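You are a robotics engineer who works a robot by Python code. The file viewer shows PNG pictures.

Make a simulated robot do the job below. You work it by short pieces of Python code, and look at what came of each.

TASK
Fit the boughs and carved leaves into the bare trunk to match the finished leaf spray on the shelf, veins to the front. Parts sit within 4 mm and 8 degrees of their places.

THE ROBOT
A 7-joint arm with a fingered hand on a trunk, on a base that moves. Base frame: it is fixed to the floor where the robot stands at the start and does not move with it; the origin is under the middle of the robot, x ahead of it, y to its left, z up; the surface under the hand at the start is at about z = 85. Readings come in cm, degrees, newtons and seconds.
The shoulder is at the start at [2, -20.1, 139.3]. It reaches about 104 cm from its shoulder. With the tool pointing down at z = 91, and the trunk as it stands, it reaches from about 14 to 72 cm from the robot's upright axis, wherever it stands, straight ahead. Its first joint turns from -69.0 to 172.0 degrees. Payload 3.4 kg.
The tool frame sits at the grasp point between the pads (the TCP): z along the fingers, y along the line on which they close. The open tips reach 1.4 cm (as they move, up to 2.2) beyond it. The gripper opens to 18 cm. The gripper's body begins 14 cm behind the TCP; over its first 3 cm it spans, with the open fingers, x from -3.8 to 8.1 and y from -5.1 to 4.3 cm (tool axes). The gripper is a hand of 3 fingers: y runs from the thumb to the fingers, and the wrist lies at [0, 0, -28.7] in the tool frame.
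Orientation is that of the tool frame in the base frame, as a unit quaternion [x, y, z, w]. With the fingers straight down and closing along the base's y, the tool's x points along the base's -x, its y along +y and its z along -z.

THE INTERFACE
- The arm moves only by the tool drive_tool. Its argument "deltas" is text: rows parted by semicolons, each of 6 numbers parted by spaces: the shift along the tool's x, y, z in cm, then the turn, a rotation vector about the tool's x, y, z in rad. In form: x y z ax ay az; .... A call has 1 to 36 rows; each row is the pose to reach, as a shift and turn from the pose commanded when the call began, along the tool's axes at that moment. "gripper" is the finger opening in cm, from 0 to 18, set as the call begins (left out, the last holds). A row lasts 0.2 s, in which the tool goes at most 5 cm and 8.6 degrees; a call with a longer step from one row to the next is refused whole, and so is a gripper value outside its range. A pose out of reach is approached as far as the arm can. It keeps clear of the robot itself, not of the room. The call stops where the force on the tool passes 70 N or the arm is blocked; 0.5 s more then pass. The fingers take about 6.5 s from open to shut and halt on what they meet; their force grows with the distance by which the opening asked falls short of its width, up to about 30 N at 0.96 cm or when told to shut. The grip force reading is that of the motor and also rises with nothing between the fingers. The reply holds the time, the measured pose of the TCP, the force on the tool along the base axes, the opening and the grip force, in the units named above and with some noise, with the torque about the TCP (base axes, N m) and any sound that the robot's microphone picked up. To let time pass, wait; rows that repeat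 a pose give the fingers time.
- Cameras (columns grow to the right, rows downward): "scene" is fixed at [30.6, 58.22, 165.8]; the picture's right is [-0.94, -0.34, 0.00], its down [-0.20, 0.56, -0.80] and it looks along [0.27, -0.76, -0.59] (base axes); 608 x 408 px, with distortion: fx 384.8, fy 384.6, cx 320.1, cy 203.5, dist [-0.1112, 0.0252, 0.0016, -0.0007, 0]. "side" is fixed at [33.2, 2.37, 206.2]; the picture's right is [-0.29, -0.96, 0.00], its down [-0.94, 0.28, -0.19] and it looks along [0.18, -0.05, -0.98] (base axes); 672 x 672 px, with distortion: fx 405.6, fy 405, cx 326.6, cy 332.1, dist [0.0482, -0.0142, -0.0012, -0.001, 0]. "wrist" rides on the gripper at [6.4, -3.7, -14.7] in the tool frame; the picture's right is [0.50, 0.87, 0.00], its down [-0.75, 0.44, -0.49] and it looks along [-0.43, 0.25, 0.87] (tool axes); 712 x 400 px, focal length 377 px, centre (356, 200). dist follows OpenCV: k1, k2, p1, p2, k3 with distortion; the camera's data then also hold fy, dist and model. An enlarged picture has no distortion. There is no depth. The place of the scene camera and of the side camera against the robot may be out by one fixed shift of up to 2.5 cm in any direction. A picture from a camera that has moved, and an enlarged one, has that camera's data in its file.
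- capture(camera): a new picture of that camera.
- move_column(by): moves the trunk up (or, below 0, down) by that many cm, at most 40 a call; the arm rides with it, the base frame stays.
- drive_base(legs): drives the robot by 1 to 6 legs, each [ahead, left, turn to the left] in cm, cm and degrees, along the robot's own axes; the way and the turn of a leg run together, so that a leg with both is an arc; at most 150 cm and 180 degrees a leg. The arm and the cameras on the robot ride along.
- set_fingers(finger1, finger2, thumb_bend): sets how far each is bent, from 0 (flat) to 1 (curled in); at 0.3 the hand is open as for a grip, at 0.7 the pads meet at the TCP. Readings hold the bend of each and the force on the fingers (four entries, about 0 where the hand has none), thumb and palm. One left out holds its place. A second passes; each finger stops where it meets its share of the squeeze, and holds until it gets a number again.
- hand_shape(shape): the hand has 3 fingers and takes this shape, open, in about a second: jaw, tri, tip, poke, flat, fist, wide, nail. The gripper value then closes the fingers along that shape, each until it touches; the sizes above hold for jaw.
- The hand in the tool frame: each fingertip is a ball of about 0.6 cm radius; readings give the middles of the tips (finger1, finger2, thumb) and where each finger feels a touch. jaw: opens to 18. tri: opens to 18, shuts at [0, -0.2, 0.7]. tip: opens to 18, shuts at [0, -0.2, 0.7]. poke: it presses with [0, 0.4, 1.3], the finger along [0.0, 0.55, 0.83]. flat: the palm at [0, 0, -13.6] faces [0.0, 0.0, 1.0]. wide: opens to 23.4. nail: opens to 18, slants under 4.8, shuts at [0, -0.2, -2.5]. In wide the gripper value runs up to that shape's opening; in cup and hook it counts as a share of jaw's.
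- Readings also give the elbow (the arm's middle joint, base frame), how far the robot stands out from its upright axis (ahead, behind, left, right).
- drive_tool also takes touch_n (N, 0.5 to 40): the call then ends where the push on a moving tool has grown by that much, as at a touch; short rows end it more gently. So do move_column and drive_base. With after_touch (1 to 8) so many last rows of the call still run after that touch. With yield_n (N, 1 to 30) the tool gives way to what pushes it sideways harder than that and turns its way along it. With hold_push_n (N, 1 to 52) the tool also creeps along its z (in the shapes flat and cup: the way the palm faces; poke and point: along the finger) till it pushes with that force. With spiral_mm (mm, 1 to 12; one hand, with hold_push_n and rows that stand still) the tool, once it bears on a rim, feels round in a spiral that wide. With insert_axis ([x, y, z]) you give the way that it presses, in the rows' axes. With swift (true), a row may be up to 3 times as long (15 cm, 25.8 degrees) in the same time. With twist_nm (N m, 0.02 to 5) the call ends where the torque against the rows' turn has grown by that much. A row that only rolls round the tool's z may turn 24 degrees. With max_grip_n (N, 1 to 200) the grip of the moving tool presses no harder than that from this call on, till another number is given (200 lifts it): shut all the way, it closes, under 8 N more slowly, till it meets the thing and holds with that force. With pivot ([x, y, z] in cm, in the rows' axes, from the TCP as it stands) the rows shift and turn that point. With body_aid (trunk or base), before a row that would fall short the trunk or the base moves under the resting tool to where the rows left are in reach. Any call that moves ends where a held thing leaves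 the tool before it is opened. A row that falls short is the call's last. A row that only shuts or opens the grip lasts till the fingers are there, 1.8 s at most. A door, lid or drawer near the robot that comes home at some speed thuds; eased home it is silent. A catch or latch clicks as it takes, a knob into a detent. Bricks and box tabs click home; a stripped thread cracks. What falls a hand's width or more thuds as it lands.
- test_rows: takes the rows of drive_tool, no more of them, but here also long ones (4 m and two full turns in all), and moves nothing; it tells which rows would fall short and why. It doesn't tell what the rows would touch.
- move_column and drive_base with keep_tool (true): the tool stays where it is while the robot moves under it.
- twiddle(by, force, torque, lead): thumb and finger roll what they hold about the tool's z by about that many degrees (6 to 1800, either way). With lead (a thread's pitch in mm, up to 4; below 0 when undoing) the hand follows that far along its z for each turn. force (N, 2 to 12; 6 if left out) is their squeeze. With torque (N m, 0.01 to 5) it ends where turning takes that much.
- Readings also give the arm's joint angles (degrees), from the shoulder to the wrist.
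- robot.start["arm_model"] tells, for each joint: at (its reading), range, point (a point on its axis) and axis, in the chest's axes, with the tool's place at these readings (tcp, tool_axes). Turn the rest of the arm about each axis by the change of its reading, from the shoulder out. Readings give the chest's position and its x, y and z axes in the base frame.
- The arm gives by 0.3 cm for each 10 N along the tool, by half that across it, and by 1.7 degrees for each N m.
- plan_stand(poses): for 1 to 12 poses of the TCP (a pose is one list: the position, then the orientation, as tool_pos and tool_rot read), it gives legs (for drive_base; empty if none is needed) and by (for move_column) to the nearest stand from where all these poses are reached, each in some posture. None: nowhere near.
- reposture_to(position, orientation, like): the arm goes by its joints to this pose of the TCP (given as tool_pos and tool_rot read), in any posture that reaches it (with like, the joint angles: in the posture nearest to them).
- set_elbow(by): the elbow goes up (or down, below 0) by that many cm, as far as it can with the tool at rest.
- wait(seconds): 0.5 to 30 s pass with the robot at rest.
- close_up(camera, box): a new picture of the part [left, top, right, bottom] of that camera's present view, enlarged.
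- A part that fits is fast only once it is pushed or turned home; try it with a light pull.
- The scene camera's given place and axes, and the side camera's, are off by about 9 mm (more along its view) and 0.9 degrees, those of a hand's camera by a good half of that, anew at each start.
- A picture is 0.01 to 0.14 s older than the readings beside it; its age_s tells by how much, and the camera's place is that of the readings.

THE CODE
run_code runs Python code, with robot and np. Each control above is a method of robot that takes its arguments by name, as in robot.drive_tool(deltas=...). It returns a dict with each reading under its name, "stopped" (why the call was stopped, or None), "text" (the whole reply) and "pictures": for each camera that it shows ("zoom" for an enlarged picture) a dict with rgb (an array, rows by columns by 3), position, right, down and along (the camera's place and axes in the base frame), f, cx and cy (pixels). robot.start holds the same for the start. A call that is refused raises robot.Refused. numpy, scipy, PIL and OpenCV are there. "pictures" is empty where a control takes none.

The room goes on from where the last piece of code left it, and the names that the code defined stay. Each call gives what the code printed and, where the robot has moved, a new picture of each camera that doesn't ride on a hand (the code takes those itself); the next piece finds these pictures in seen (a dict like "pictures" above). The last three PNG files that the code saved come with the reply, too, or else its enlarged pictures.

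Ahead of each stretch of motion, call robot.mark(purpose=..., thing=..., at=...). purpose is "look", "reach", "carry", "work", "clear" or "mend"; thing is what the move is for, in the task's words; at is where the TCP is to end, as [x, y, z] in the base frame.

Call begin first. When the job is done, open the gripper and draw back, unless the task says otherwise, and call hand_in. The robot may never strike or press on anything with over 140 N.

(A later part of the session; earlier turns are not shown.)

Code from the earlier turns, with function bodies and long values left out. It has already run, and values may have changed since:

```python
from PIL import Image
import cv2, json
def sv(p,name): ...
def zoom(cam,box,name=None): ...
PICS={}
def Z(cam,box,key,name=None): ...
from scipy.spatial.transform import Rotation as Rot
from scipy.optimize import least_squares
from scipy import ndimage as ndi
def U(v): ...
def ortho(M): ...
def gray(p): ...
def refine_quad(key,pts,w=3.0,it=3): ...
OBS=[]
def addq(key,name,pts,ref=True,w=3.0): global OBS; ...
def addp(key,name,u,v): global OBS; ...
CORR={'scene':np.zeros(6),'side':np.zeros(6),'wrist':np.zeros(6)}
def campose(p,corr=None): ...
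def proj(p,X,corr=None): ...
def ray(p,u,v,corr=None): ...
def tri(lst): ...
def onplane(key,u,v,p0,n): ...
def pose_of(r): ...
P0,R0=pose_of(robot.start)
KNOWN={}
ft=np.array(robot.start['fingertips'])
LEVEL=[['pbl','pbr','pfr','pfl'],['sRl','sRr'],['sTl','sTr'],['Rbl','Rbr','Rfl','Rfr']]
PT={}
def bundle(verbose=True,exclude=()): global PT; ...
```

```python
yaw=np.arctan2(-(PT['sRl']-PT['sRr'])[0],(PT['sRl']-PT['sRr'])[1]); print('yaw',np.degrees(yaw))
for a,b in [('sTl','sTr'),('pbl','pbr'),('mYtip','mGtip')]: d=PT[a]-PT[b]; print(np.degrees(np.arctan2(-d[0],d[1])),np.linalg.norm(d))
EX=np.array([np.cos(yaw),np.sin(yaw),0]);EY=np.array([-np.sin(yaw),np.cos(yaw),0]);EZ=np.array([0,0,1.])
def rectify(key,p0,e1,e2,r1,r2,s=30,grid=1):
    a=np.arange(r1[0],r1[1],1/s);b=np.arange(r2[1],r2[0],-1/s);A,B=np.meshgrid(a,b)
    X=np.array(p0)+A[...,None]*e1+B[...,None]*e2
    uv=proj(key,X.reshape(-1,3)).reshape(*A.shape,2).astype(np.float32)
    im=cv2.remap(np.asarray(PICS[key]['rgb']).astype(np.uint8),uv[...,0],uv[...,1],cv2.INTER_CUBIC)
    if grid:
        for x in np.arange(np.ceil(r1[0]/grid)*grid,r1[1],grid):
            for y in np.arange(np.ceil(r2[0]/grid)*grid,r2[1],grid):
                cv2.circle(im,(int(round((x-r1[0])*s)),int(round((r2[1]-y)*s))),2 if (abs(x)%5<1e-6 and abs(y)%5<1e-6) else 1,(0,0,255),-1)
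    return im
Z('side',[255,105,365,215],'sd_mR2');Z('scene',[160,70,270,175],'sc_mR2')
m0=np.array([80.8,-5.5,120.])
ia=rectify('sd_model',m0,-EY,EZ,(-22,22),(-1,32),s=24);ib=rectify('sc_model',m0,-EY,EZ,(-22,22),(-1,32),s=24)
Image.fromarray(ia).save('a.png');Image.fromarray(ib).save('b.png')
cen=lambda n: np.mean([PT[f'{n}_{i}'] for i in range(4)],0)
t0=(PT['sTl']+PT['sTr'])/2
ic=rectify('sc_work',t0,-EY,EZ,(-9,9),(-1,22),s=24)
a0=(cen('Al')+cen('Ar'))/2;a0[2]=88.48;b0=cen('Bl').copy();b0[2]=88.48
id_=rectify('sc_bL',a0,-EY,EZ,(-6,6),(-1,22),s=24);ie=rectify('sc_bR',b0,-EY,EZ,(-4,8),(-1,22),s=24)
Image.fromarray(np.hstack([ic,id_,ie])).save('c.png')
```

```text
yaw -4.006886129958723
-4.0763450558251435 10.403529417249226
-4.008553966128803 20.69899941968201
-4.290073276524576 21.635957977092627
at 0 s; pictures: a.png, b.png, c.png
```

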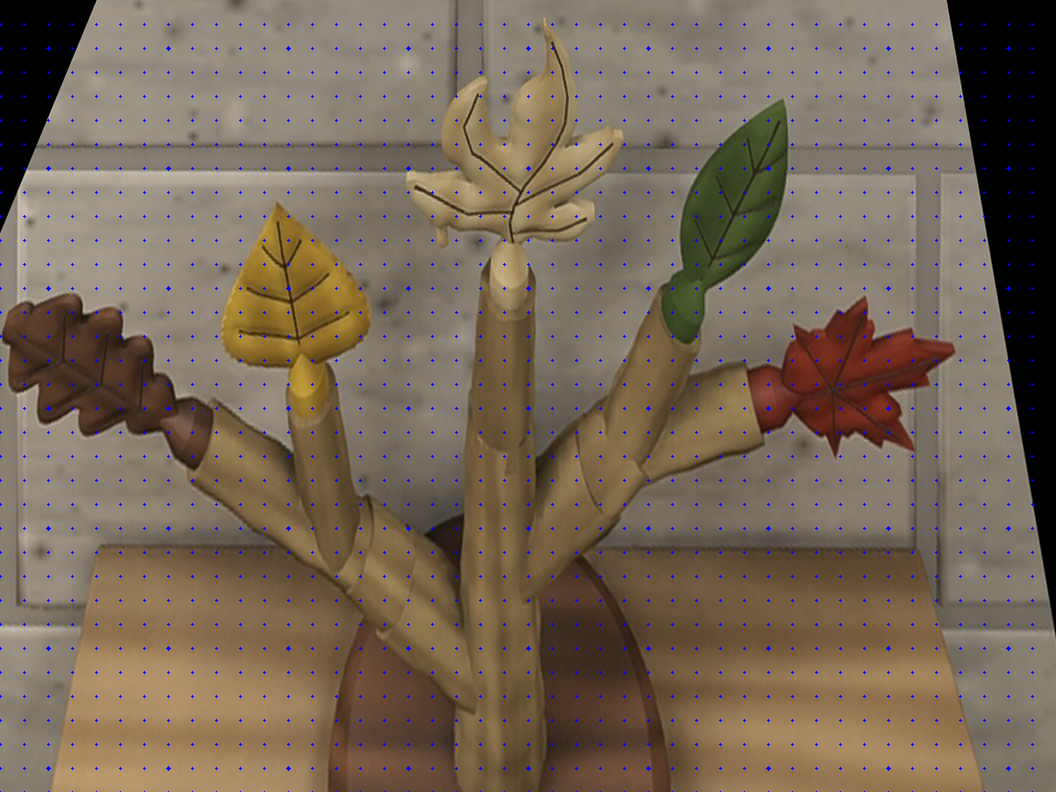

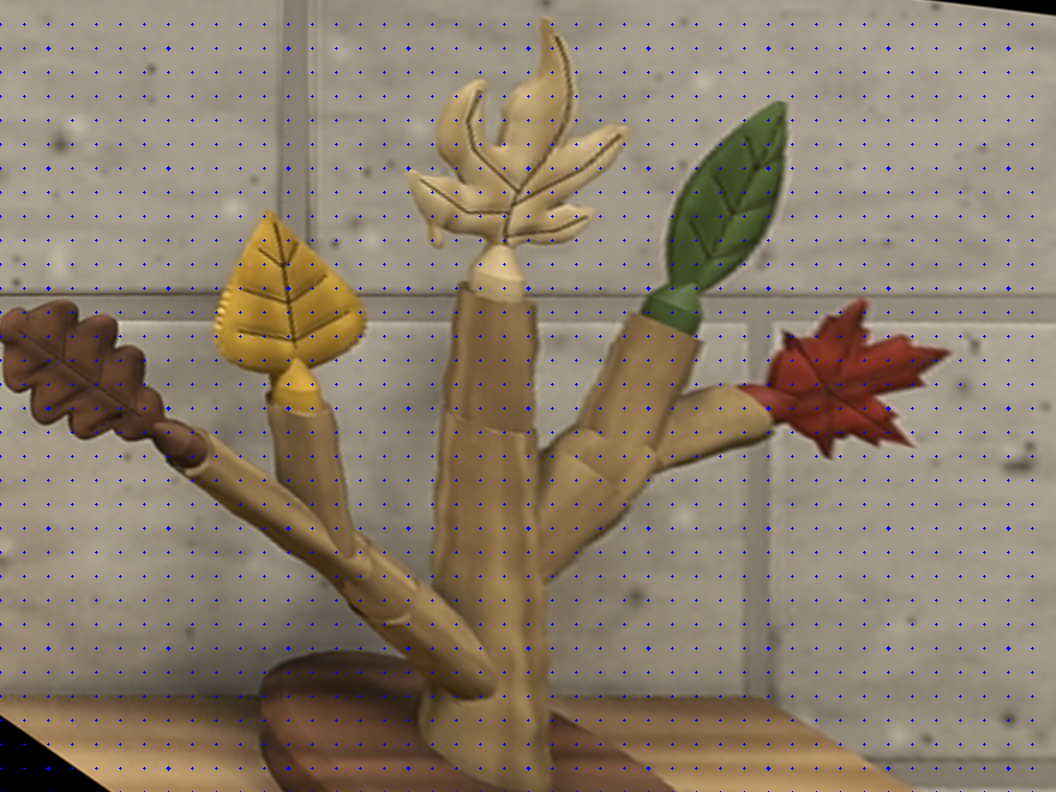

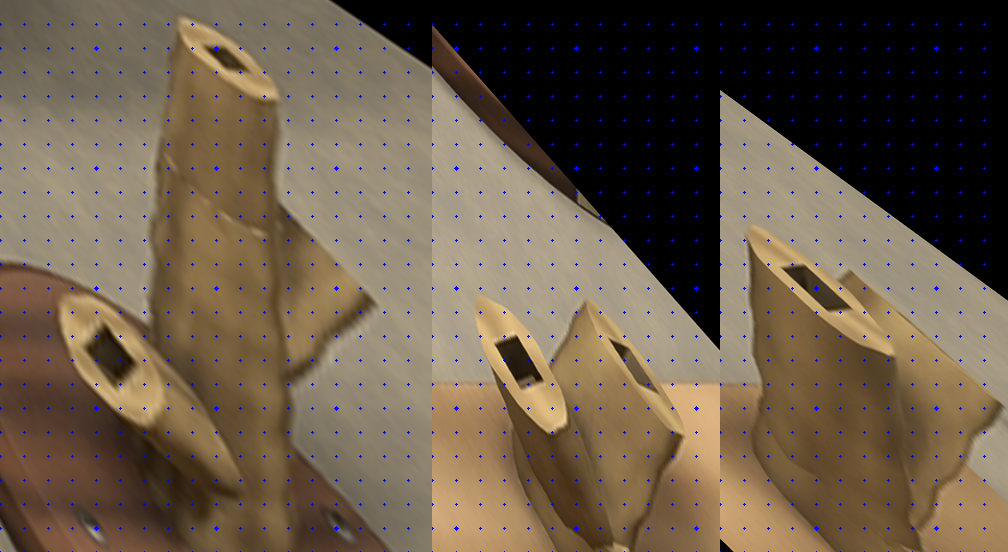

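```python
def sock_frame(th): # th: tilt toward left (+y), rad -> (ex, e_long, axis)
    return EX, np.cos(th)*EY-np.sin(th)*EZ, np.sin(th)*EY+np.cos(th)*EZ
def sock_corners(c,th,L,W):
    ex,el,ax=sock_frame(th)
    return np.array([c+ex*W/2+el*L/2,c+ex*W/2-el*L/2,c-ex*W/2-el*L/2,c-ex*W/2+el*L/2])
def fit_sock(name,c0,th0,LW=None,xp=None,keys=None):
    oo=[o for o in OBS if o[1][:-2]==name and (keys is None or o[0] in keys)]
    def f(x):
        C=sock_corners(x[:3],x[3],x[4],x[5]); r=[(proj(o[0],C[int(o[1][-1])])[0]-o[2:4]) for o in oo]
        if LW is not None: r.append((x[4:6]-LW)/0.005)
        if xp is not None: r.append([(x[:3]@EX-xp)/0.01])
        return np.concatenate(r)
    s=least_squares(f,np.r_[c0,np.radians(th0),1,.7],loss='soft_l1'); sd=np.sqrt(np.diag(np.linalg.inv(s.jac.T@s.jac)))
    print(name,s.x[:3],'xp %.2f th %.1f(%.1f) L %.3f W %.3f rms %.2f'%(s.x[:3]@EX,np.degrees(s.x[3]),np.degrees(sd[3]),s.x[4],s.x[5],np.sqrt(np.mean(s.fun**2))),'sd',sd[:3])
    return s.x
S={}
for n,t in [('Tt',0),('Tl',45),('Al',20),('Ar',-25),('Bl',5),('Br',-35)]: S[n]=fit_sock(n,cen(n),t)
S['Tr']=fit_sock('Tr',[65,-8,99],-45,LW=S['Tl'][4:6],xp=S['Tl'][:3]@EX)
Z('side',[290,120,350,180],'sd_mA','a.png');Z('scene',[185,80,235,140],'sc_mA','b.png');Z('scene',[270,315,310,362],'sc_A','c.png')
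```

```text
Tt [ 65.506  -4.389 107.775] xp 65.65 th -2.8(2.6) L 1.018 W 0.723 rms 0.18 sd [0.017 0.016 0.032]
Tl [65.877  0.412 95.341] xp 65.69 th 47.4(2.0) L 1.389 W 0.999 rms 0.08 sd [0.018 0.017 0.037]
Al [53.847 14.537 95.4  ] xp 52.70 th 20.7(2.9) L 1.016 W 0.725 rms 0.16 sd [0.012 0.009 0.035]
Ar [53.512  9.759 95.236] xp 52.70 th -26.0(2.9) L 1.027 W 0.729 rms 0.20 sd [0.012 0.009 0.036]
Bl [ 51.7   -16.001  98.494] xp 52.69 th 6.5(2.8) L 1.025 W 0.727 rms 0.12 sd [0.01  0.013 0.029]
Br [ 51.379 -20.524  96.537] xp 52.69 th -37.6(1.6) L 1.008 W 0.721 rms 0.25 sd [0.009 0.009 0.016]
Tr [ 65.274  -8.205 100.071] xp 65.69 th -46.1(1.7) L 1.389 W 0.999 rms 0.09 sd [0.01  0.017 0.062]
at 0 s; pictures: a.png, b.png, c.png
```

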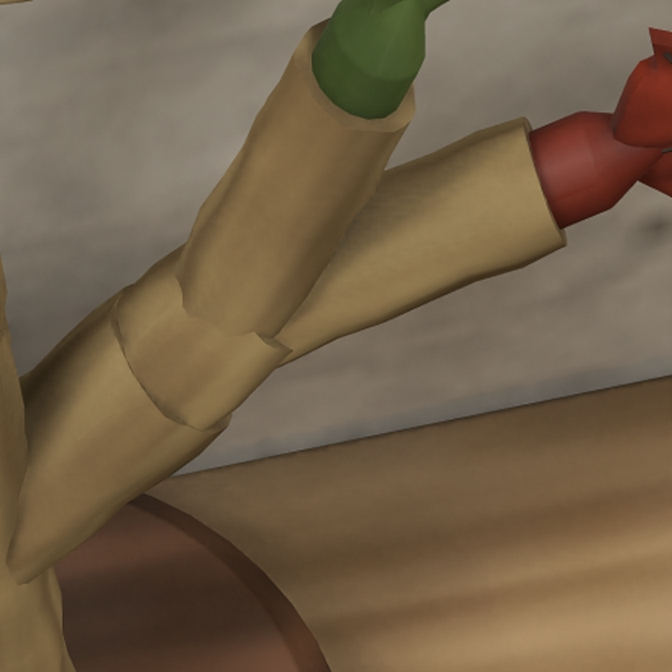

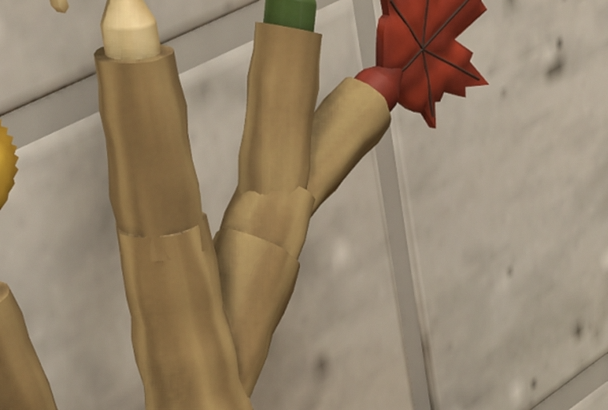

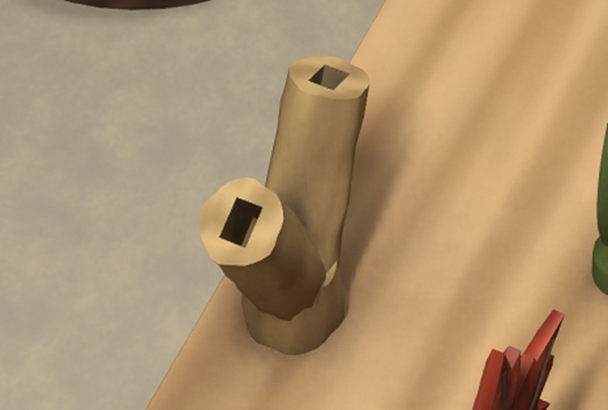

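```python
Z('side',[243,325,335,417],'sd_lv1','a.png');Z('side',[322,310,414,402],'sd_lv2','b.png')
Z('scene',[295,305,375,390],'sc_lv1');Z('scene',[320,238,400,322],'sc_lv2','c.png')
```

```text
at 0 s; pictures: a.png, b.png, c.png
```

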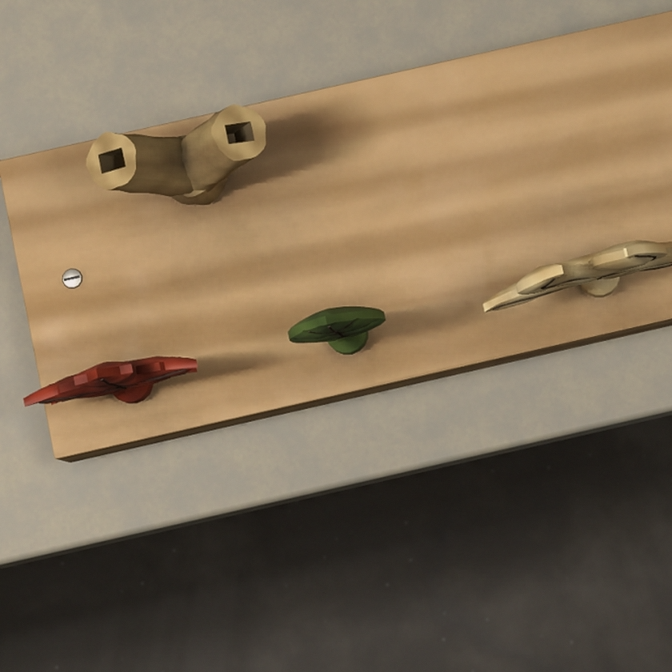

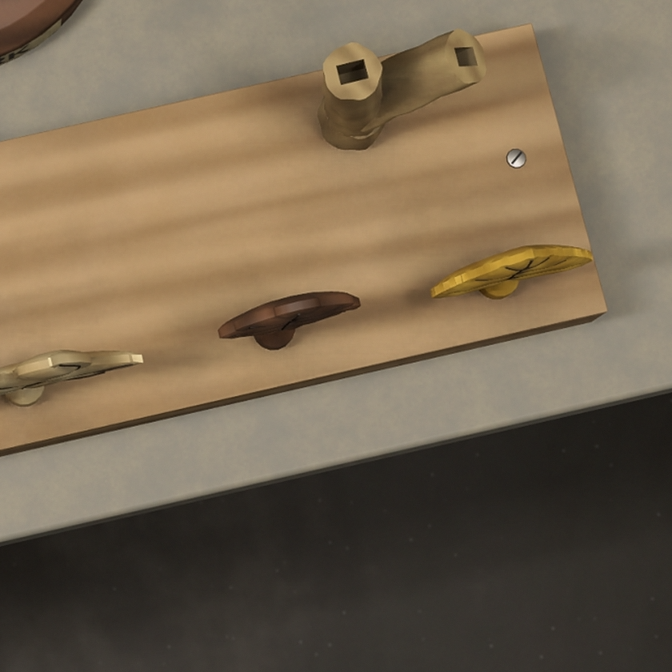

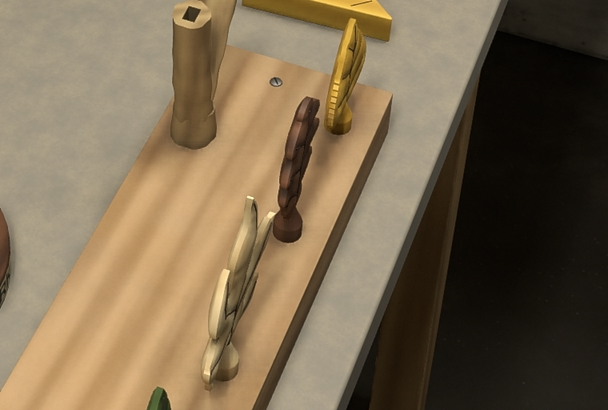

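```python
ZR=PT['Rbl'][2]
def W(xp,yp,z): return xp*EX+yp*EY+z*EZ
def toW(X): X=np.array(X); return np.array([X@EX,X@EY,X[2]])
for n,k,uv in [('red','sd_lv1',(135,403)),('green','sd_lv1',(352,354)),('cream','sd_lv1',(603,296)),('brown','sd_lv2',(278,350)),('yellow','sd_lv2',(502,299)),('A','sd_bL',(350,444)),('B','sd_bR',(240,343))]:
    print(n,'front edge',toW(onplane(k,*uv,[0,0,ZR],EZ)))
for n in S: print(n,toW(S[n][:3]))
for n in ['Rbl','Rbr','Rfl','Rfr','sRl','sRr','sTl','sTr','shfr','shbr']: print(n,toW(PT[n]))
print('shelf front-left',toW(onplane('sd_model',170,597,PT['shfr'],EZ)))
def toolR(th,roll=0.):
    # tool z = -axis(th); tool y = +EX (thumb in front) then rolled about tool z
    ex,el,ax=sock_frame(np.radians(th)); R=np.c_[el,ex,-ax]
    return R@Rot.from_rotvec([0,0,np.radians(roll)]).as_matrix()
def pl(p,R): return [float(v) for v in np.r_[p,Rot.from_matrix(R).as_quat()]]
axis=lambda th: sock_frame(np.radians(th))[2]
poses={'gB':(W(52.7,-12.6,96),toolR(6.5)),'iB':(W(65.7,11,100.5),toolR(54)),'hB':(W(65.7,14,103.5),toolR(54)),
'gA':(W(52.7,17.6,93.5),toolR(20.7)),'iA':(W(65.7,-6.2,104.6),toolR(-25)),
'gR':(W(45.2,19.5,92),toolR(0)),'gY':(W(45.2,-17,92),toolR(0)),'gC':(W(45.2,0,104),toolR(0)),
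'hBr':(W(65.7,19,106),toolR(54)),'hR':(W(65.7,-17,105),toolR(-72)),'hC':(W(65.7,0,120),toolR(0))}
print(robot.plan_stand(poses=[pl(*v) for v in poses.values()]))
Image.fromarray(rectify('sc_lv1',W(45.2,0,ZR),-EY,EZ,(-24,0),(-2,13),s=40)).save('a.png')
Image.fromarray(rectify('sc_lv2',W(45.2,0,ZR),-EY,EZ,(-7,22),(-2,13),s=40)).save('b.png')
```

```text
red front edge [44.469 20.116 88.475]
green front edge [44.455 11.557 88.475]
cream front edge [44.489  1.579 88.475]
brown front edge [44.429 -8.428 88.475]
yellow front edge [ 44.43  -17.451  88.475]
A front edge [51.423 15.967 88.475]
B front edge [ 51.458 -13.352  88.475]
Tt [ 65.652   0.199 107.775]
Tl [65.688  5.014 95.341]
Al [52.699 18.264 95.4  ]
Ar [52.699 13.475 95.236]
Bl [ 52.692 -12.349  98.494]
Br [ 52.688 -16.884  96.537]
Tr [ 65.688  -3.624 100.071]
Rbl [54.859 23.448 88.475]
Rbr [ 54.807 -21.298  88.479]
Rfl [43.023 23.414 88.474]
Rfr [ 43.057 -21.309  88.478]
sRl [49.729 21.551 88.588]
sRr [ 49.729 -19.358  88.578]
sTl [65.702  5.8   88.227]
sTr [65.69  -4.603 88.228]
shfr [ 72.552 -19.41  116.67 ]
shbr [ 88.509 -19.507 116.951]
shelf front-left [ 72.522  20.308 116.67 ]
{'stopped': None, 'text': 'legs: [[15.0, 15.0, 0.0], [0.0, 0.0, 15.0]]\nby: -20.0', 'legs': [[15.0, 15.0, 0.0], [0.0, 0.0, 15.0]], 'by': -20.0, 'pictures': {}}
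at 0 s; pictures: scene, side, a.png, b.png
```

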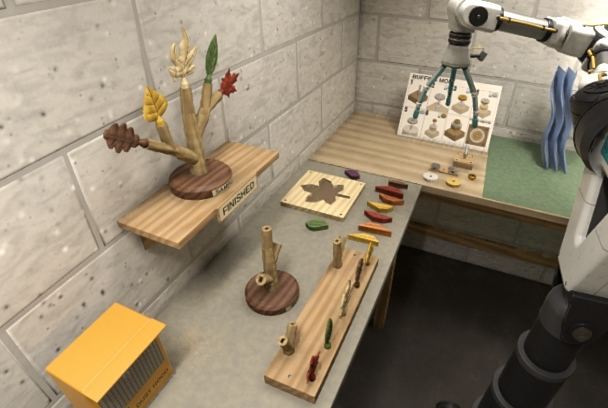

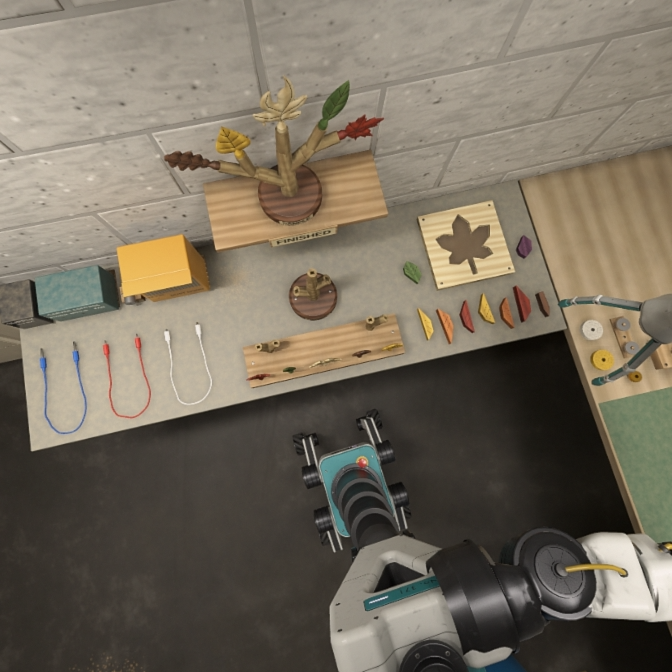

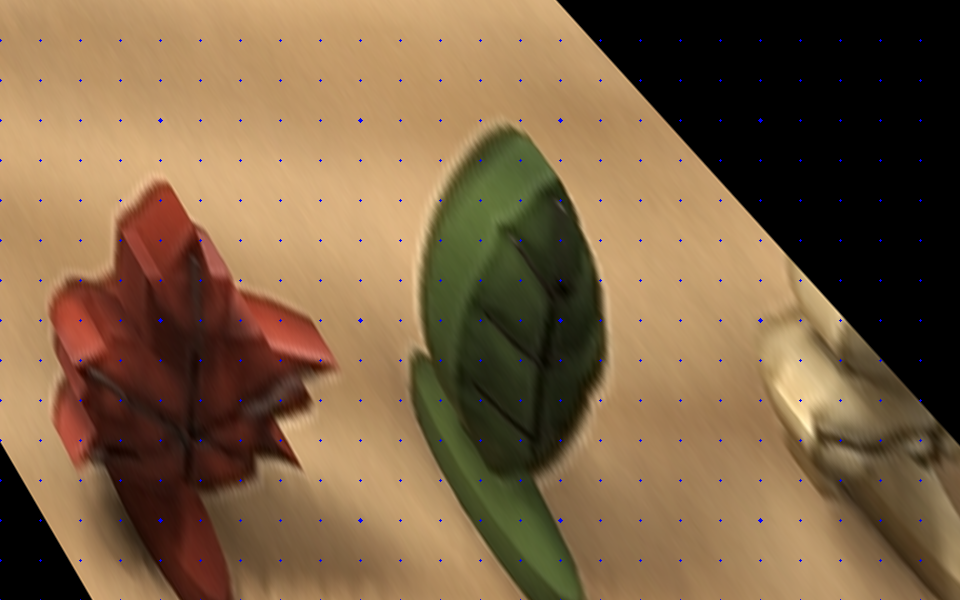

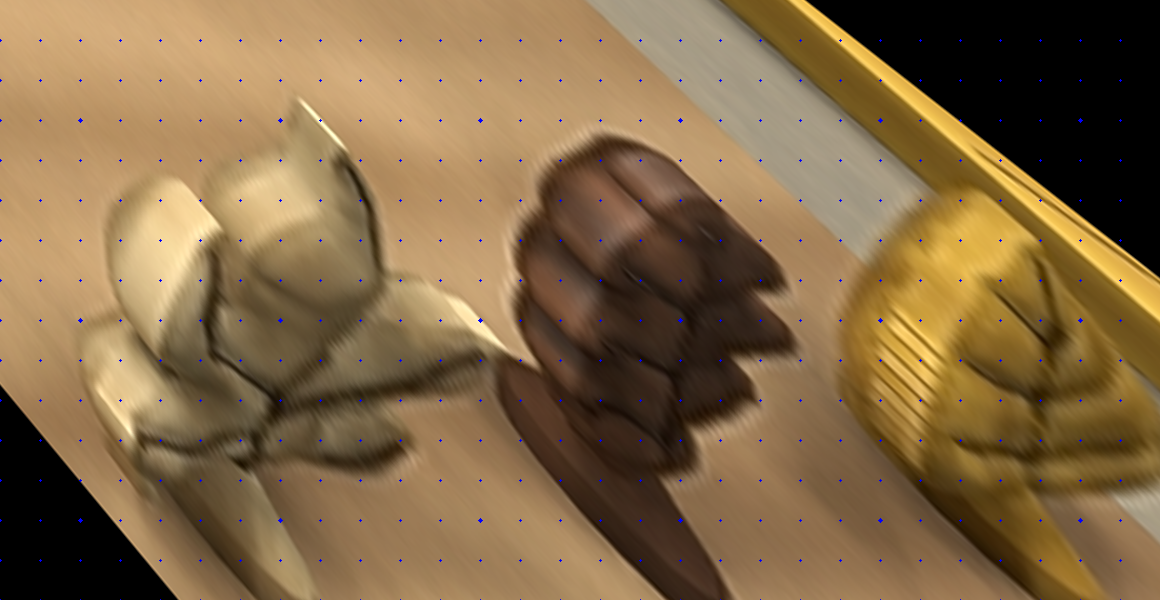

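```python
AM=robot.start['arm_model'];Q0=np.array(AM['at']);RNG=np.array(AM['range']);JP=np.array(AM['point']);JA=np.array([U(a) for a in AM['axis']])
TC=np.array(AM['tcp']);TA=ortho(np.array(AM['tool_axes']).T)
def rv(a,t):
    K=np.array([[0,-a[2],a[1]],[a[2],0,-a[0]],[-a[1],a[0],0]]); return np.eye(3)+np.sin(t)*K+(1-np.cos(t))*K@K
def fk(q,cp,cR):
    R=cR.copy();t=np.array(cp,float);pts=[];axs=[]
    for i in range(7):
        pts.append(R@JP[i]+t);axs.append(R@JA[i]);Ri=rv(JA[i],np.radians(q[i]-Q0[i]));t=t+R@(JP[i]-Ri@JP[i]);R=R@Ri
    return R@TC+t,R@TA,np.array(pts),np.array(axs)
def ik(q,p,R,cp,cR,n=40,cent=0.05):
    q=np.array(q,float)
    for _ in range(n):
        t,Rt,pts,axs=fk(q,cp,cR); e=np.r_[(p-t)/30,Rot.from_matrix(R@Rt.T).as_rotvec()]
        J=np.r_[np.cross(axs,t-pts).T/30,axs.T]; Ji=J.T@np.linalg.inv(J@J.T+1e-3*np.eye(6))
        u=(q-RNG.mean(1))/(np.diff(RNG)[:,0]/2)
        dq=Ji@e+(np.eye(7)-np.linalg.pinv(J)@J)@(-cent*u**3); dq*=min(1,0.3/max(1e-9,abs(dq).max()))
        q=np.clip(q+np.degrees(dq),RNG[:,0],RNG[:,1])
    t,Rt,pts,axs=fk(q,cp,cR)
    return q,np.linalg.norm(p-t)+30*np.linalg.norm(Rot.from_matrix(R@Rt.T).as_rotvec()),pts
from scipy.spatial.transform import Slerp
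order=['gB','hB','iB','gA','iA','gY','hBr','gR','hR','gC','hC']
for st in [(12,20,0,-12),(14,20,0,-10),(12,18,10,-12),(15,15,15,-20)]:
    cR=rv(EZ,np.radians(st[2]));cp=np.array([0.14+st[0],-0.9+st[1],139.27+st[3]]);q=Q0.copy();print(st)
    for n in order:
        t,Rt,_,_=fk(q,cp,cR);sl=Slerp([0,1],Rot.from_matrix([Rt,poses[n][1]]))
        for s in np.linspace(0,1,9)[1:]: q,e,pts=ik(q,t+(poses[n][0]-t)*s,sl(s).as_matrix(),cp,cR,n=6 if s<1 else 20)
        print('  ',n,np.round(q),'err %.2f'%e,'elbow',np.round(pts[3]),'wrist',np.round(pts[5]))
```

```text
(12, 20, 0, -12)
   gB [ 53.  77. -56. 136.  80. -99.  60.] err 0.00 elbow [ 24. -37. 122.] wrist [ 52. -13. 125.]
   hB [ 104.   -1. -120.   85.  101. -115.   81.] err 0.20 elbow [ 52.   3. 135.] wrist [ 68.  33. 120.]
   iB [ 102.    3. -121.   89.   98. -114.   83.] err 0.00 elbow [ 52.   0. 134.] wrist [ 68.  30. 117.]
   gA [  99.   21. -109.  122.   94.  -92.  104.] err 0.00 elbow [ 51. -11. 132.] wrist [ 55.  24. 120.]
   iA [ 88.  71. -80. 105. 111. -82.  39.] err 0.00 elbow [ 30. -35. 128.] wrist [ 64. -23. 131.]
   gY [ 62.  97. -78. 142.  80. -78.  51.] err 0.00 elbow [ 13. -39. 129.] wrist [ 44. -20. 121.]
   hBr [ 107.   -9. -121.   77.  106. -115.   78.] err 0.93 elbow [ 51.   9. 137.] wrist [ 68.  38. 123.]
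   gR [  93.   35. -106.  142.   79.  -79.  111.] err 0.00 elbow [ 47. -20. 128.] wrist [ 46.  16. 121.]
   hR [ 65.  69. -63.  57. 153. -99.  -5.] err 0.00 elbow [ 30. -35. 122.] wrist [ 62. -49. 114.]
   gC [  77.   72.  -63.  144.  101. -100.   83.] err 7.12 elbow [ 29. -36. 126.] wrist [ 49.  -6. 133.]
   hC [ 106.   50.  -78.  104.  107. -110.   62.] err 0.00 elbow [ 40. -28. 136.] wrist [ 66.  -5. 149.]
(14, 20, 0, -10)
   gB [ 48.  80. -56. 139.  77. -96.  61.] err 0.00 elbow [ 24. -38. 125.] wrist [ 52. -13. 125.]
   hB [ 103.    0. -120.   89.  101. -115.   86.] err 0.00 elbow [ 54.   3. 136.] wrist [ 68.  33. 120.]
   iB [ 101.    4. -122.   92.   98. -113.   87.] err 0.00 elbow [ 54.   0. 135.] wrist [ 68.  30. 117.]
   gA [  97.   20. -111.  125.   91.  -91.  107.] err 0.00 elbow [ 53. -11. 133.] wrist [ 55.  24. 120.]
   iA [ 87.  74. -81. 110. 111. -79.  39.] err 0.00 elbow [ 30. -36. 129.] wrist [ 64. -23. 131.]
   gY [ 57.  99. -79. 144.  75. -73.  52.] err 0.12 elbow [ 14. -39. 132.] wrist [ 44. -20. 121.]
   hBr [ 105.   -8. -120.   81.  106. -115.   83.] err 0.56 elbow [ 53.   8. 138.] wrist [ 68.  38. 123.]
   gR [  89.   35. -108.  144.   74.  -79.  114.] err 0.00 elbow [ 49. -20. 128.] wrist [ 46.  16. 121.]
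   hR [ 63.  72. -66.  60. 155. -97.  -8.] err 0.00 elbow [ 30. -36. 124.] wrist [ 62. -49. 114.]
   gC [ 71.  74. -61. 144.  97. -99.  84.] err 11.64 elbow [ 29. -36. 127.] wrist [ 51.  -7. 133.]
   hC [ 103.   53.  -76.  110.  107. -109.   65.] err 0.00 elbow [ 41. -29. 136.] wrist [ 66.  -5. 149.]
(12, 18, 10, -12)
   gB [ 42.  92. -50. 142.  82. -90.  65.] err 0.00 elbow [ 26. -39. 128.] wrist [ 52. -13. 125.]
   hB [ 106.    8. -122.   91.  105. -115.   87.] err 0.11 elbow [ 55.   2. 136.] wrist [ 68.  33. 120.]
   iB [ 103.   12. -123.   94.  102. -114.   89.] err 0.00 elbow [ 55.  -0. 135.] wrist [ 68.  30. 117.]
   gA [  99.   29. -110.  126.   94.  -92.  109.] err 0.00 elbow [ 54. -11. 132.] wrist [ 55.  24. 120.]
   iA [ 88.  85. -81. 113. 112. -80.  42.] err 0.00 elbow [ 31. -38. 128.] wrist [ 64. -23. 131.]
   gY [ 57. 111. -80. 144.  78. -69.  55.] err 5.68 elbow [ 15. -39. 134.] wrist [ 45. -22. 121.]
   hBr [ 108.    0. -123.   82.  110. -115.   84.] err 0.76 elbow [ 53.   7. 138.] wrist [ 68.  38. 123.]
   gR [  92.   42. -107.  144.   78.  -80.  118.] err 1.67 elbow [ 51. -20. 128.] wrist [ 47.  16. 121.]
   hR [ 71.  85. -82.  66. 164. -92. -11.] err 0.62 elbow [ 30. -38. 126.] wrist [ 62. -49. 114.]
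   gC [ 69.  83. -54. 144. 103. -98.  87.] err 13.42 elbow [ 31. -38. 127.] wrist [ 52.  -8. 134.]
   hC [ 103.   61.  -73.  111.  108. -114.   69.] err 0.00 elbow [ 43. -30. 134.] wrist [ 66.  -5. 149.]
(15, 15, 15, -20)
   gB [ 40. 106. -34. 144. 100. -88.  69.] err 7.71 elbow [ 28. -41. 128.] wrist [ 55. -16. 126.]
   hB [ 118.   10. -124.   96.  118. -115.   90.] err 0.42 elbow [ 56.   1. 136.] wrist [ 68.  33. 120.]
   iB [ 115.   15. -123.  101.  114. -115.   93.] err 0.00 elbow [ 58.  -2. 134.] wrist [ 68.  30. 117.]
   gA [ 112.   29. -108.  130.  109.  -91.  114.] err 0.00 elbow [ 58. -11. 132.] wrist [ 55.  24. 120.]
   iA [ 99.  92. -78. 121. 117. -89.  52.] err 0.00 elbow [ 34. -41. 121.] wrist [ 64. -23. 131.]
   gY [ 68. 127. -73. 144.  95. -78.  53.] err 18.63 elbow [ 12. -40. 128.] wrist [ 47. -29. 122.]
   hBr [ 120.    1. -125.   87.  123. -115.   86.] err 1.35 elbow [ 55.   7. 137.] wrist [ 68.  38. 123.]
   gR [ 108.   42. -104.  144.   95.  -77.  126.] err 8.38 elbow [ 57. -19. 128.] wrist [ 51.  17. 121.]
   hR [ 99. 103. -96.  85. 160. -89.   3.] err 0.00 elbow [ 27. -42. 119.] wrist [ 62. -49. 114.]
   gC [  87.   82.  -46.  144.  129. -105.   99.] err 13.49 elbow [ 39. -38. 122.] wrist [ 52.  -7. 137.]
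   hC [ 124.   62.  -84.  111.  120. -115.   75.] err 1.37 elbow [ 47. -31. 132.] wrist [ 66.  -5. 149.]
at 0 s; pictures: none, as the robot has not moved
```

```python
poses['uA']=(W(52.7,17.6,99),toolR(20.7));poses['uR']=(W(45.2,19.5,104),toolR(0));poses['uY']=(W(45.2,-17.5,104),toolR(0))
def chk(st,order,q=None):
    cR=rv(EZ,np.radians(st[2]));cp=np.array([0.14+st[0],-0.9+st[1],139.27+st[3]]);q=Q0.copy() if q is None else q;print(st)
    for n in order:
        t,Rt,_,_=fk(q,cp,cR);sl=Slerp([0,1],Rot.from_matrix([Rt,poses[n][1]]))
        for s in np.linspace(0,1,9)[1:]: q,e,pts=ik(q,t+(poses[n][0]-t)*s,sl(s).as_matrix(),cp,cR,n=6 if s<1 else 20)
        print('  ',n,np.round(q),'err %.2f'%e,'elbow',np.round(pts[3]),'wrist',np.round(pts[5]))
    return q
q=chk((0,0,0,0),['uA','gA','iA','uR','gR','hR','gC','hC'])
chk((8,28,0,0),['gB','hB','iB','gY','uY','hBr'],q);chk((8,32,0,0),['gB','hB','iB','gY','uY','hBr'],q)
CMD=[P0.copy(),R0.copy()]
def rows_of(L,base=None):
    p0,Rb=base or CMD
    return '; '.join(' '.join('%.4f'%v for v in np.r_[Rb.T@(p-p0),Rot.from_matrix(Rb.T@R).as_rotvec()]) for p,R in L)
print(robot.test_rows(deltas=rows_of([poses[n] for n in ['uA','gA','uA','iA','uR','gR','uR','hR','gC','hC']]))['text'])
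```

```text
(0, 0, 0, 0)
   uA [  76.  -13.  -94.   64.   75. -104.   82.] err 0.00 elbow [ 38.  -8. 130.] wrist [ 55.  24. 126.]
   gA [ 72. -15. -97.  59.  73. -99.  80.] err 0.00 elbow [ 37.  -7. 128.] wrist [ 55.  24. 120.]
   iA [ 70.  38. -71.  87.  91. -77.  48.] err 0.00 elbow [ 33. -42. 130.] wrist [ 64. -23. 131.]
   uR [ 81.   5. -91. 100.  81. -90. 100.] err 0.00 elbow [ 40. -20. 133.] wrist [ 46.  16. 133.]
   gR [ 70.   3. -97.  93.  70. -83.  96.] err 0.00 elbow [ 38. -19. 126.] wrist [ 46.  16. 121.]
   hR [ 50.  41. -39.  54. 127. -86.   1.] err 0.00 elbow [ 27. -44. 122.] wrist [ 62. -49. 114.]
   gC [ 73.  33. -83. 124.  77. -95.  93.] err 0.00 elbow [ 35. -38. 130.] wrist [ 45.  -3. 133.]
   hC [ 96.  19. -85.  78.  94. -98.  63.] err 0.00 elbow [ 39. -30. 144.] wrist [ 66.  -5. 149.]
(8, 28, 0, 0)
   gB [ 66.  78. -89. 118.  70. -78.  48.] err 0.00 elbow [ 21. -29. 135.] wrist [ 52. -13. 125.]
   hB [  86.    8. -116.   78.   78. -115.   75.] err 0.00 elbow [ 48.   5. 135.] wrist [ 68.  33. 120.]
   iB [  83.   11. -117.   79.   74. -113.   75.] err 0.00 elbow [ 48.   3. 134.] wrist [ 68.  30. 117.]
   gY [ 63.  90. -95. 121.  72. -63.  40.] err 0.00 elbow [ 13. -31. 138.] wrist [ 44. -20. 121.]
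   uY [ 55.  97. -70. 128.  85. -76.  36.] err 0.00 elbow [  9. -31. 141.] wrist [ 44. -21. 133.]
   hBr [  89.    1. -118.   73.   84. -115.   75.] err 0.25 elbow [ 49.  10. 137.] wrist [ 68.  38. 123.]
(8, 32, 0, 0)
   gB [ 66.  80. -88. 115.  72. -76.  42.] err 0.00 elbow [ 19. -25. 136.] wrist [ 52. -13. 125.]
   hB [  86.   14. -116.   82.   75. -115.   74.] err 0.00 elbow [ 48.   6. 135.] wrist [ 68.  33. 120.]
   iB [  83.   16. -117.   82.   72. -112.   74.] err 0.00 elbow [ 47.   4. 134.] wrist [ 68.  30. 117.]
   gY [ 62.  91. -94. 117.  75. -62.  33.] err 0.00 elbow [ 12. -27. 138.] wrist [ 44. -20. 121.]
   uY [ 54.  98. -69. 122.  86. -75.  30.] err 0.00 elbow [  9. -27. 142.] wrist [ 44. -21. 133.]
   hBr [  89.    7. -117.   78.   82. -115.   75.] err 0.01 elbow [ 49.  10. 138.] wrist [ 68.  38. 123.]
every row is in reach
fingertips at the last pose, as now bent (base frame): [[70.7, 3.6, 119.4], [69.6, -13.0, 119.5], [55.8, -3.7, 119.4]]
at 0 s; pictures: scene, side
```

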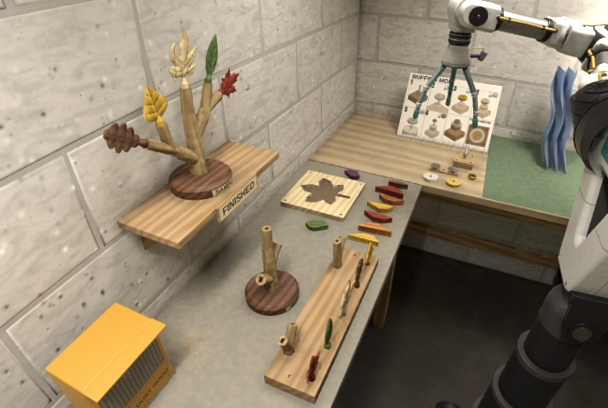

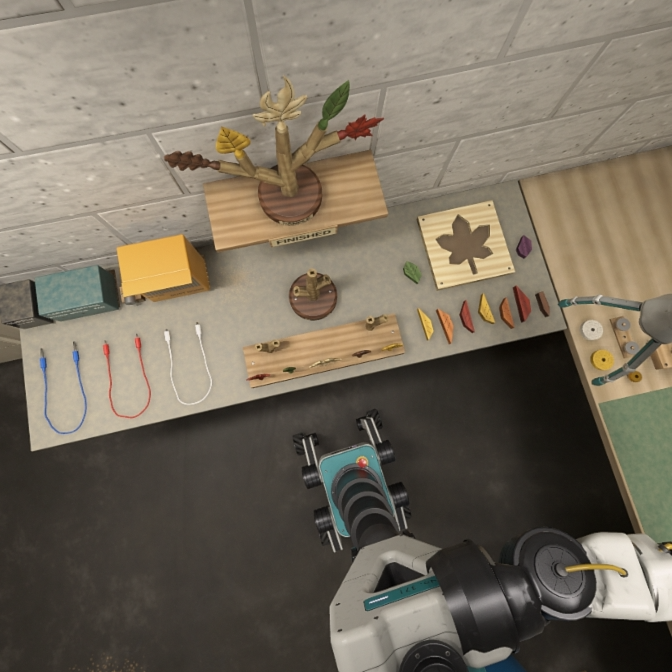

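```python
LOG=[];LAST=robot.start
def rep(r,tag=''):
    global LAST
    LAST=r;p,R=pose_of(r);LOG.append((tag,r['t'],p,R,CMD[0].copy(),CMD[1].copy(),{k:v for k,v in r.items() if k!='pictures'}))
    print(tag,'t',r['t'],'stop',r['stopped'],'| W',toW(p),'err(tool)',CMD[1].T@(p-CMD[0]),np.degrees(Rot.from_matrix(CMD[1].T@R).as_rotvec()))
    print('   F(W)',toW(r['contact_force']),'T',r['ft_torque'],'gap',r['finger_gap'],'grip',r['grip_force'],'ff',r['finger forces'],'tips',r['fingertips'])
    print('   q',r['joint angles'],'base',r['robot x, y, heading'],'chest',r['chest position'])
    ex=[k for k in r if k not in robot.start]
    if ex: print('   ',{k:r[k] for k in ex})
def path(wps,v=4.0,w=7.0,blend=0.0,nmin=2,ease=True):
    P=[CMD[0]]+[np.array(a,float) for a,_ in wps];Rs=[CMD[1]]+[b for _,b in wps]
    c=[max(np.linalg.norm(P[i+1]-P[i])/v,np.degrees(Rot.from_matrix(Rs[i].T@Rs[i+1]).magnitude())/w,1e-4) for i in range(len(wps))]
    T=np.r_[0,np.cumsum(c)];sl=Slerp(T,Rot.from_matrix(Rs));P=np.array(P)
    n=max(nmin,int(np.ceil(T[-1]+(2 if ease else 0))))
    sp=np.minimum(1,np.minimum(np.arange(1,n+1),np.arange(n,0,-1))/3) if ease else np.ones(n)
    ts=np.cumsum(sp)/sp.sum()*T[-1];out=[]
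    for t in ts:
        b=min(blend,t,T[-1]-t);tt=np.clip(t+np.linspace(-b,b,9),0,T[-1])
        out.append((np.array([np.interp(tt,T,P[:,k]).mean() for k in range(3)]),sl(tt).mean().as_matrix()))
    return out
def drive(L,tag='',**kw):
    r=robot.drive_tool(deltas=rows_of(L),**kw)
    CMD[0],CMD[1]=L[-1][0].copy(),L[-1][1].copy()
    rep(r,tag); return r
def cap(cam,key,name=None):
    r=robot.capture(camera=cam);p=dict(r['pictures'][cam]);p['cam']=cam;PICS[key]=p
    if name: sv(p,name)
    return r
RA=toolR(20.7,-30)
slA=Slerp([0,1],Rot.from_matrix([R0,RA]))
gA=S['Al'][:3]-1.5*axis(20.7)+0.7*axis(20.7)
robot.mark(purpose='reach',thing='right bough (even fork) in the rack',at=[float(v) for v in gA])
r=drive(path([(np.array([45,-22,115.]),slA(0.45).as_matrix())],v=3.0),'way1',gripper=3.8)
print(r['pictures'].keys())
```

```text
way1 t 3.6 stop None | W [ 46.426 -18.641 115.26 ] err(tool) [ 0.037  0.111 -0.282] [-0.205 -0.035  0.183]
   F(W) [ 0.114 -0.193  0.6  ] T [0.01, -0.01, -0.01] gap 3.73 grip 0.1 ff [0.0, 0.0, 0.0, 0.0, 0.1, 0.0] tips [[2.22, 1.26, 0.71], [-2.21, 1.25, 0.73], [-0.01, -2.5, 0.71]]
   q [89.9, 54.1, -82.4, 133.1, 90.7, -104.4, 17.1] base [-0.19, -0.58, -0.1] chest [0.45, -0.73, 139.14]
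    {"joints allow a turn about the tool's z of": [150.0, -180.0]}
dict_keys([])
at 4 s; pictures: scene, side
```

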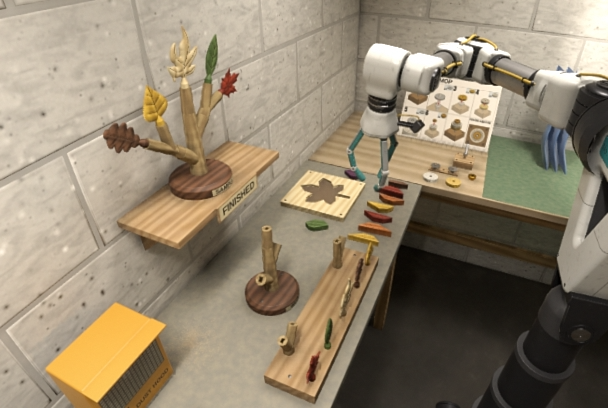

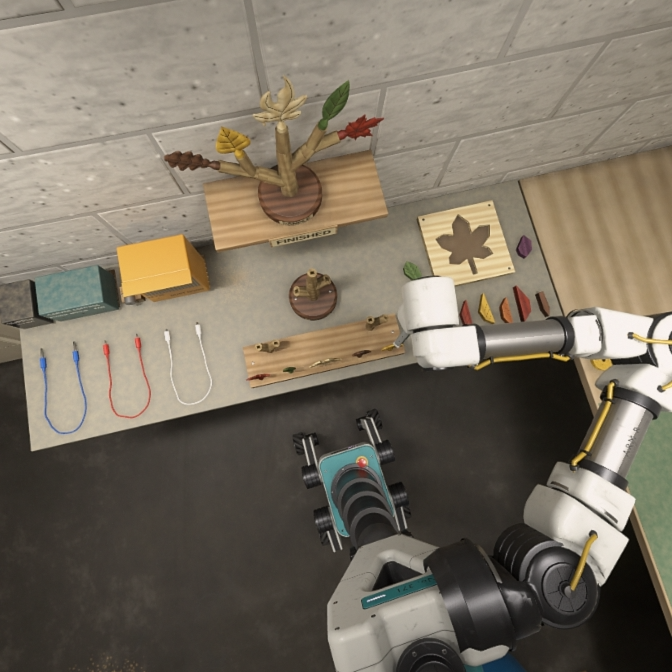

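```python
r=cap('wrist','w1','a.png');print(r['text'])
p=PICS['w1'];pp,RR=pose_of(LAST);print(RR.T@(p['position']-pp),R0.T@(robot.start['pictures']['wrist']['position']-P0))
for i in range(3):
    q=robot.capture(camera='wrist')['pictures']['wrist'];print(q['position'],q['along'],q['age_s'])
Z('scene',[330,95,440,205],'sc_hand1','b.png')
for n in S: print(n,proj('w1',S[n][:3]))
```

```text
taken
[  6.391  -3.742 -14.634] [  6.419  -3.72  -14.697]
[ 37.01 -19.72 129.42] [ 0.527 -0.13  -0.84 ] 0.106
[ 37.01 -19.72 129.42] [ 0.527 -0.13  -0.84 ] 0.106
[ 37.01 -19.72 129.42] [ 0.527 -0.13  -0.84 ] 0.106
Tt [[583.428 380.424]]
Tl [[589.972 284.026]]
Al [[812.055 204.597]]
Ar [[751.182 194.86 ]]
Bl [[458.855 166.791]]
Br [[408.159 149.849]]
Tr [[517.293 301.917]]
at 4 s; pictures: a.png, b.png
```

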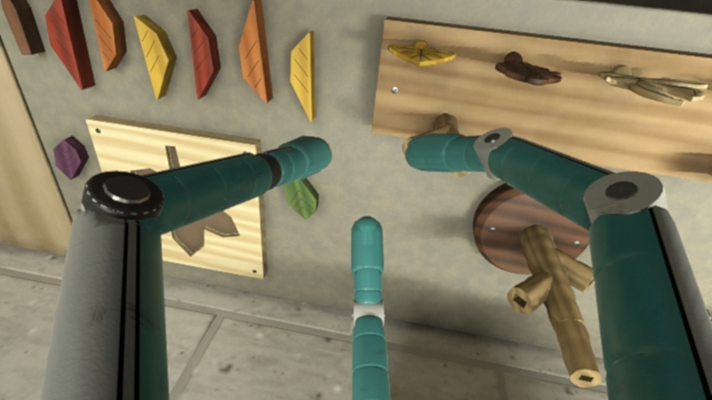

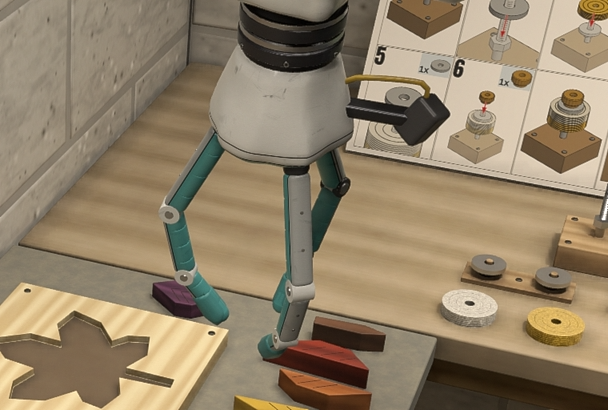

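```python
def rawpx(cam,X):
    p=dict(robot.capture(camera=cam)['pictures'][cam]);p['cam']=cam
    o,R=campose(p);q=(np.array(X)-o)@R;x,y=q[0]/q[2],q[1]/q[2]
    if 'dist' in p:
        k1,k2,p1,p2,k3=p['dist'];r2=x*x+y*y;d=1+k1*r2+k2*r2*r2
        x,y=x*d+2*p1*x*y+p2*(r2+2*x*x),y*d+p1*(r2+2*y*y)+2*p2*x*y
    return p['cx']+p['f']*x,p['cy']+p['f']*y,p['rgb'].shape
def ZX(cam,X,key,zoom=6,name=None):
    u,v,sh=rawpx(cam,X);h,w=sh[0]/zoom/2,sh[1]/zoom/2
    if not(2<u<sh[1]-2 and 2<v<sh[0]-2): return None
    u=np.clip(u,w,sh[1]-w);v=np.clip(v,h,sh[0]-h)
    return Z(cam,[u-w,v-h,u+w,v+h],key,name)
def crop(key,c,half,pts=None,size=200,poly=False):
    s=size/(2*half);M=np.array([[s,0,size/2-s*c[0]],[0,s,size/2-s*c[1]]])
    im=cv2.warpAffine(np.asarray(PICS[key]['rgb']).astype(np.uint8),M,(size,size),flags=cv2.INTER_CUBIC)
    if pts is not None:
        for q in np.atleast_2d(pts): cv2.circle(im,tuple(int(round(16*v)) for v in M@[*q,1]),24,(255,0,0),-1,cv2.LINE_AA,4)
    cv2.putText(im,key,(2,12),0,0.45,(0,0,255),1);return im
def sheet(ims,name,n=5):
    if not ims: return
    ims=list(ims)
    while len(ims)%n and len(ims)>n: ims.append(np.zeros_like(ims[0]))
    Image.fromarray(np.vstack([np.hstack(ims[i:i+n]) for i in range(0,len(ims),n)])).save(name)
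def find_quad(key,Pq,search=40):
    g=gray(PICS[key]).astype(np.float32);c=Pq.mean(0);h=int(np.abs(Pq-c).max()*1.35+4)
    T=np.ones((2*h+1,2*h+1),np.float32);cv2.fillConvexPoly(T,np.round((Pq-c+h)*16).astype(np.int32),0,8,4)
    Mk=np.zeros_like(T);cv2.fillConvexPoly(Mk,np.round(((Pq-c)*1.35+h)*16).astype(np.int32),1,8,4)
    K=Mk*T/(Mk*T).sum()-(1-T)/(1-T).sum();sc=cv2.filter2D(g,-1,K,borderType=cv2.BORDER_REPLICATE)
    yy,xx=np.mgrid[:g.shape[0],:g.shape[1]];sc[(xx-c[0])**2+(yy-c[1])**2>search**2]=-1e9
    y,x=np.unravel_index(sc.argmax(),sc.shape)
    return refine_quad(key,refine_quad(key,Pq-c+[x,y],w=5,it=2),w=3,it=2),sc.max()
def find_screw(key,X,search=40,rad=0.33):
    im=np.asarray(PICS[key]['rgb']).astype(np.float32);im=cv2.GaussianBlur(im,(0,0),1);sat=(im[...,0]-im[...,2])/(im[...,0]+im[...,2]+40)
    a=np.linspace(0,2*np.pi,24,endpoint=False);Pq=proj(key,X+rad*np.c_[np.cos(a),np.sin(a),0*a]);c=proj(key,X)[0];h=int(np.abs(Pq-c).max()*1.5+3)
    T=np.ones((2*h+1,2*h+1),np.float32);cv2.fillConvexPoly(T,np.round((Pq-c+h)*16).astype(np.int32),0,8,4)
    Mk=np.zeros_like(T);cv2.fillConvexPoly(Mk,np.round(((Pq-c)*1.5+h)*16).astype(np.int32),1,8,4)
    K=Mk*T/(Mk*T).sum()-(1-T)/(1-T).sum();sc=cv2.filter2D(np.clip(sat,0,1),-1,K,borderType=cv2.BORDER_REPLICATE)
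    yy,xx=np.mgrid[:sat.shape[0],:sat.shape[1]];sc[(xx-c[0])**2+(yy-c[1])**2>search**2]=-1e9
    y,x=np.unravel_index(sc.argmax(),sc.shape)
    sub=cv2.getRectSubPix(sat,(2*h+1,2*h+1),(float(x),float(y)));o=np.median(sub[(Mk*T)>0]);i=np.median(sub[T==0])
    m=ndi.binary_fill_holes((sub<(o+i)/2)&(Mk>0));cy,cx=ndi.center_of_mass(m)
    return np.array([x-h+cx,y-h+cy]),sc.max()
SCREWS=['sRl','sRr','sTl','sTr','pbl','pbr','pfl','pfr']
def survey(cam,tag,socks,screws=SCREWS,name='c.png',search=40):
    ims=[];out={}
    for n in socks:
        k=f'{tag}_{n}'
        if ZX(cam,S[n][:3],k) is None: continue
        Pq=proj(k,sock_corners(S[n][:3],*S[n][3:6]))
        try: Q,s=find_quad(k,Pq,search)
        except Exception as e: print(k,'fail');continue
        out[n]=(k,Q);print(k,'score %.0f'%s,'shift',(Q-Pq).mean(0),'shape',np.abs(Q-Pq-(Q-Pq).mean(0)).max().round(1))
        ims.append(crop(k,Q.mean(0),np.abs(Pq-Pq.mean(0)).max()*2.2,Q))
    for n in screws:
        k=f'{tag}_{n}'
        if ZX(cam,PT[n],k) is None: continue
        Q,s=find_screw(k,PT[n],search)
        if not np.all(np.isfinite(Q)): continue
        out[n]=(k,Q);print(k,'score %.2f'%s,'shift',Q-proj(k,PT[n])[0]);ims.append(crop(k,Q,45,Q))
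    sheet(ims,name);return out
def accept(out,names):
    for n in names:
        k,Q=out[n]
        if Q.ndim==2:
            for i in range(4): addp(k,f'{n}_{i}',*Q[i])
        else: addp(k,n,*Q)
o1=survey('wrist','w1',['Tt','Tr'],name='a.png')
osd=survey('side','sd',[],['sRl','sRr','sTl','sTr','pbl','pbr','pfr'],name='b.png')
osc=survey('scene','sc',['Tt','Tl','Al','Ar','Bl'],name='c.png')
```

```text
w1_Tt score 95 shift [ 15.981 -11.588] shape 0.3
w1_Tr score 67 shift [13.294 -6.113] shape 0.5
w1_sRr score 0.15 shift [11.155 -2.411]
w1_sTl score 0.13 shift [ 3.897 -6.65 ]
w1_sTr score 0.08 shift [ 7.072 -6.224]
w1_pbl score 0.07 shift [ 4.806 -2.686]
w1_pbr score 0.01 shift [-0.424 40.326]
w1_pfl score 0.04 shift [41.374 16.675]
w1_pfr score 0.08 shift [ 2.497 -1.994]
sd_sRl score 0.13 shift [-0.181 -0.122]
sd_sRr score 0.13 shift [-0.264  0.204]
sd_sTl score 0.09 shift [-0.169 -0.216]
sd_sTr score 0.08 shift [-0.415  0.186]
sd_pbl score 0.06 shift [ 0.168 -0.18 ]
sd_pbr score 0.07 shift [0.238 0.554]
sd_pfr score 0.07 shift [ 0.193 -0.274]
sc_Tt score 88 shift [0.228 0.195] shape 0.1
sc_Tl score 102 shift [0.215 0.033] shape 0.2
sc_Al score 126 shift [-0.212 -0.07 ] shape 0.2
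sc_Ar score 70 shift [-0.282  0.099] shape 0.6
sc_Bl score 80 shift [-0.316 -0.102] shape 0.4
sc_sRl score 0.13 shift [ 0.26  -1.382]
sc_sRr score 0.11 shift [ 0.149 -0.211]
sc_sTl score 0.10 shift [ 0.199 -0.918]
sc_sTr score 0.09 shift [ 0.26  -0.124]
sc_pbl score 0.04 shift [ 0.026 -0.411]
sc_pbr score 0.03 shift [ 0.358 -0.582]
sc_pfl score 0.05 shift [0.147 0.361]
sc_pfr score 0.03 shift [-1.708  1.393]
at 4 s; pictures: a.png, b.png, c.png
```

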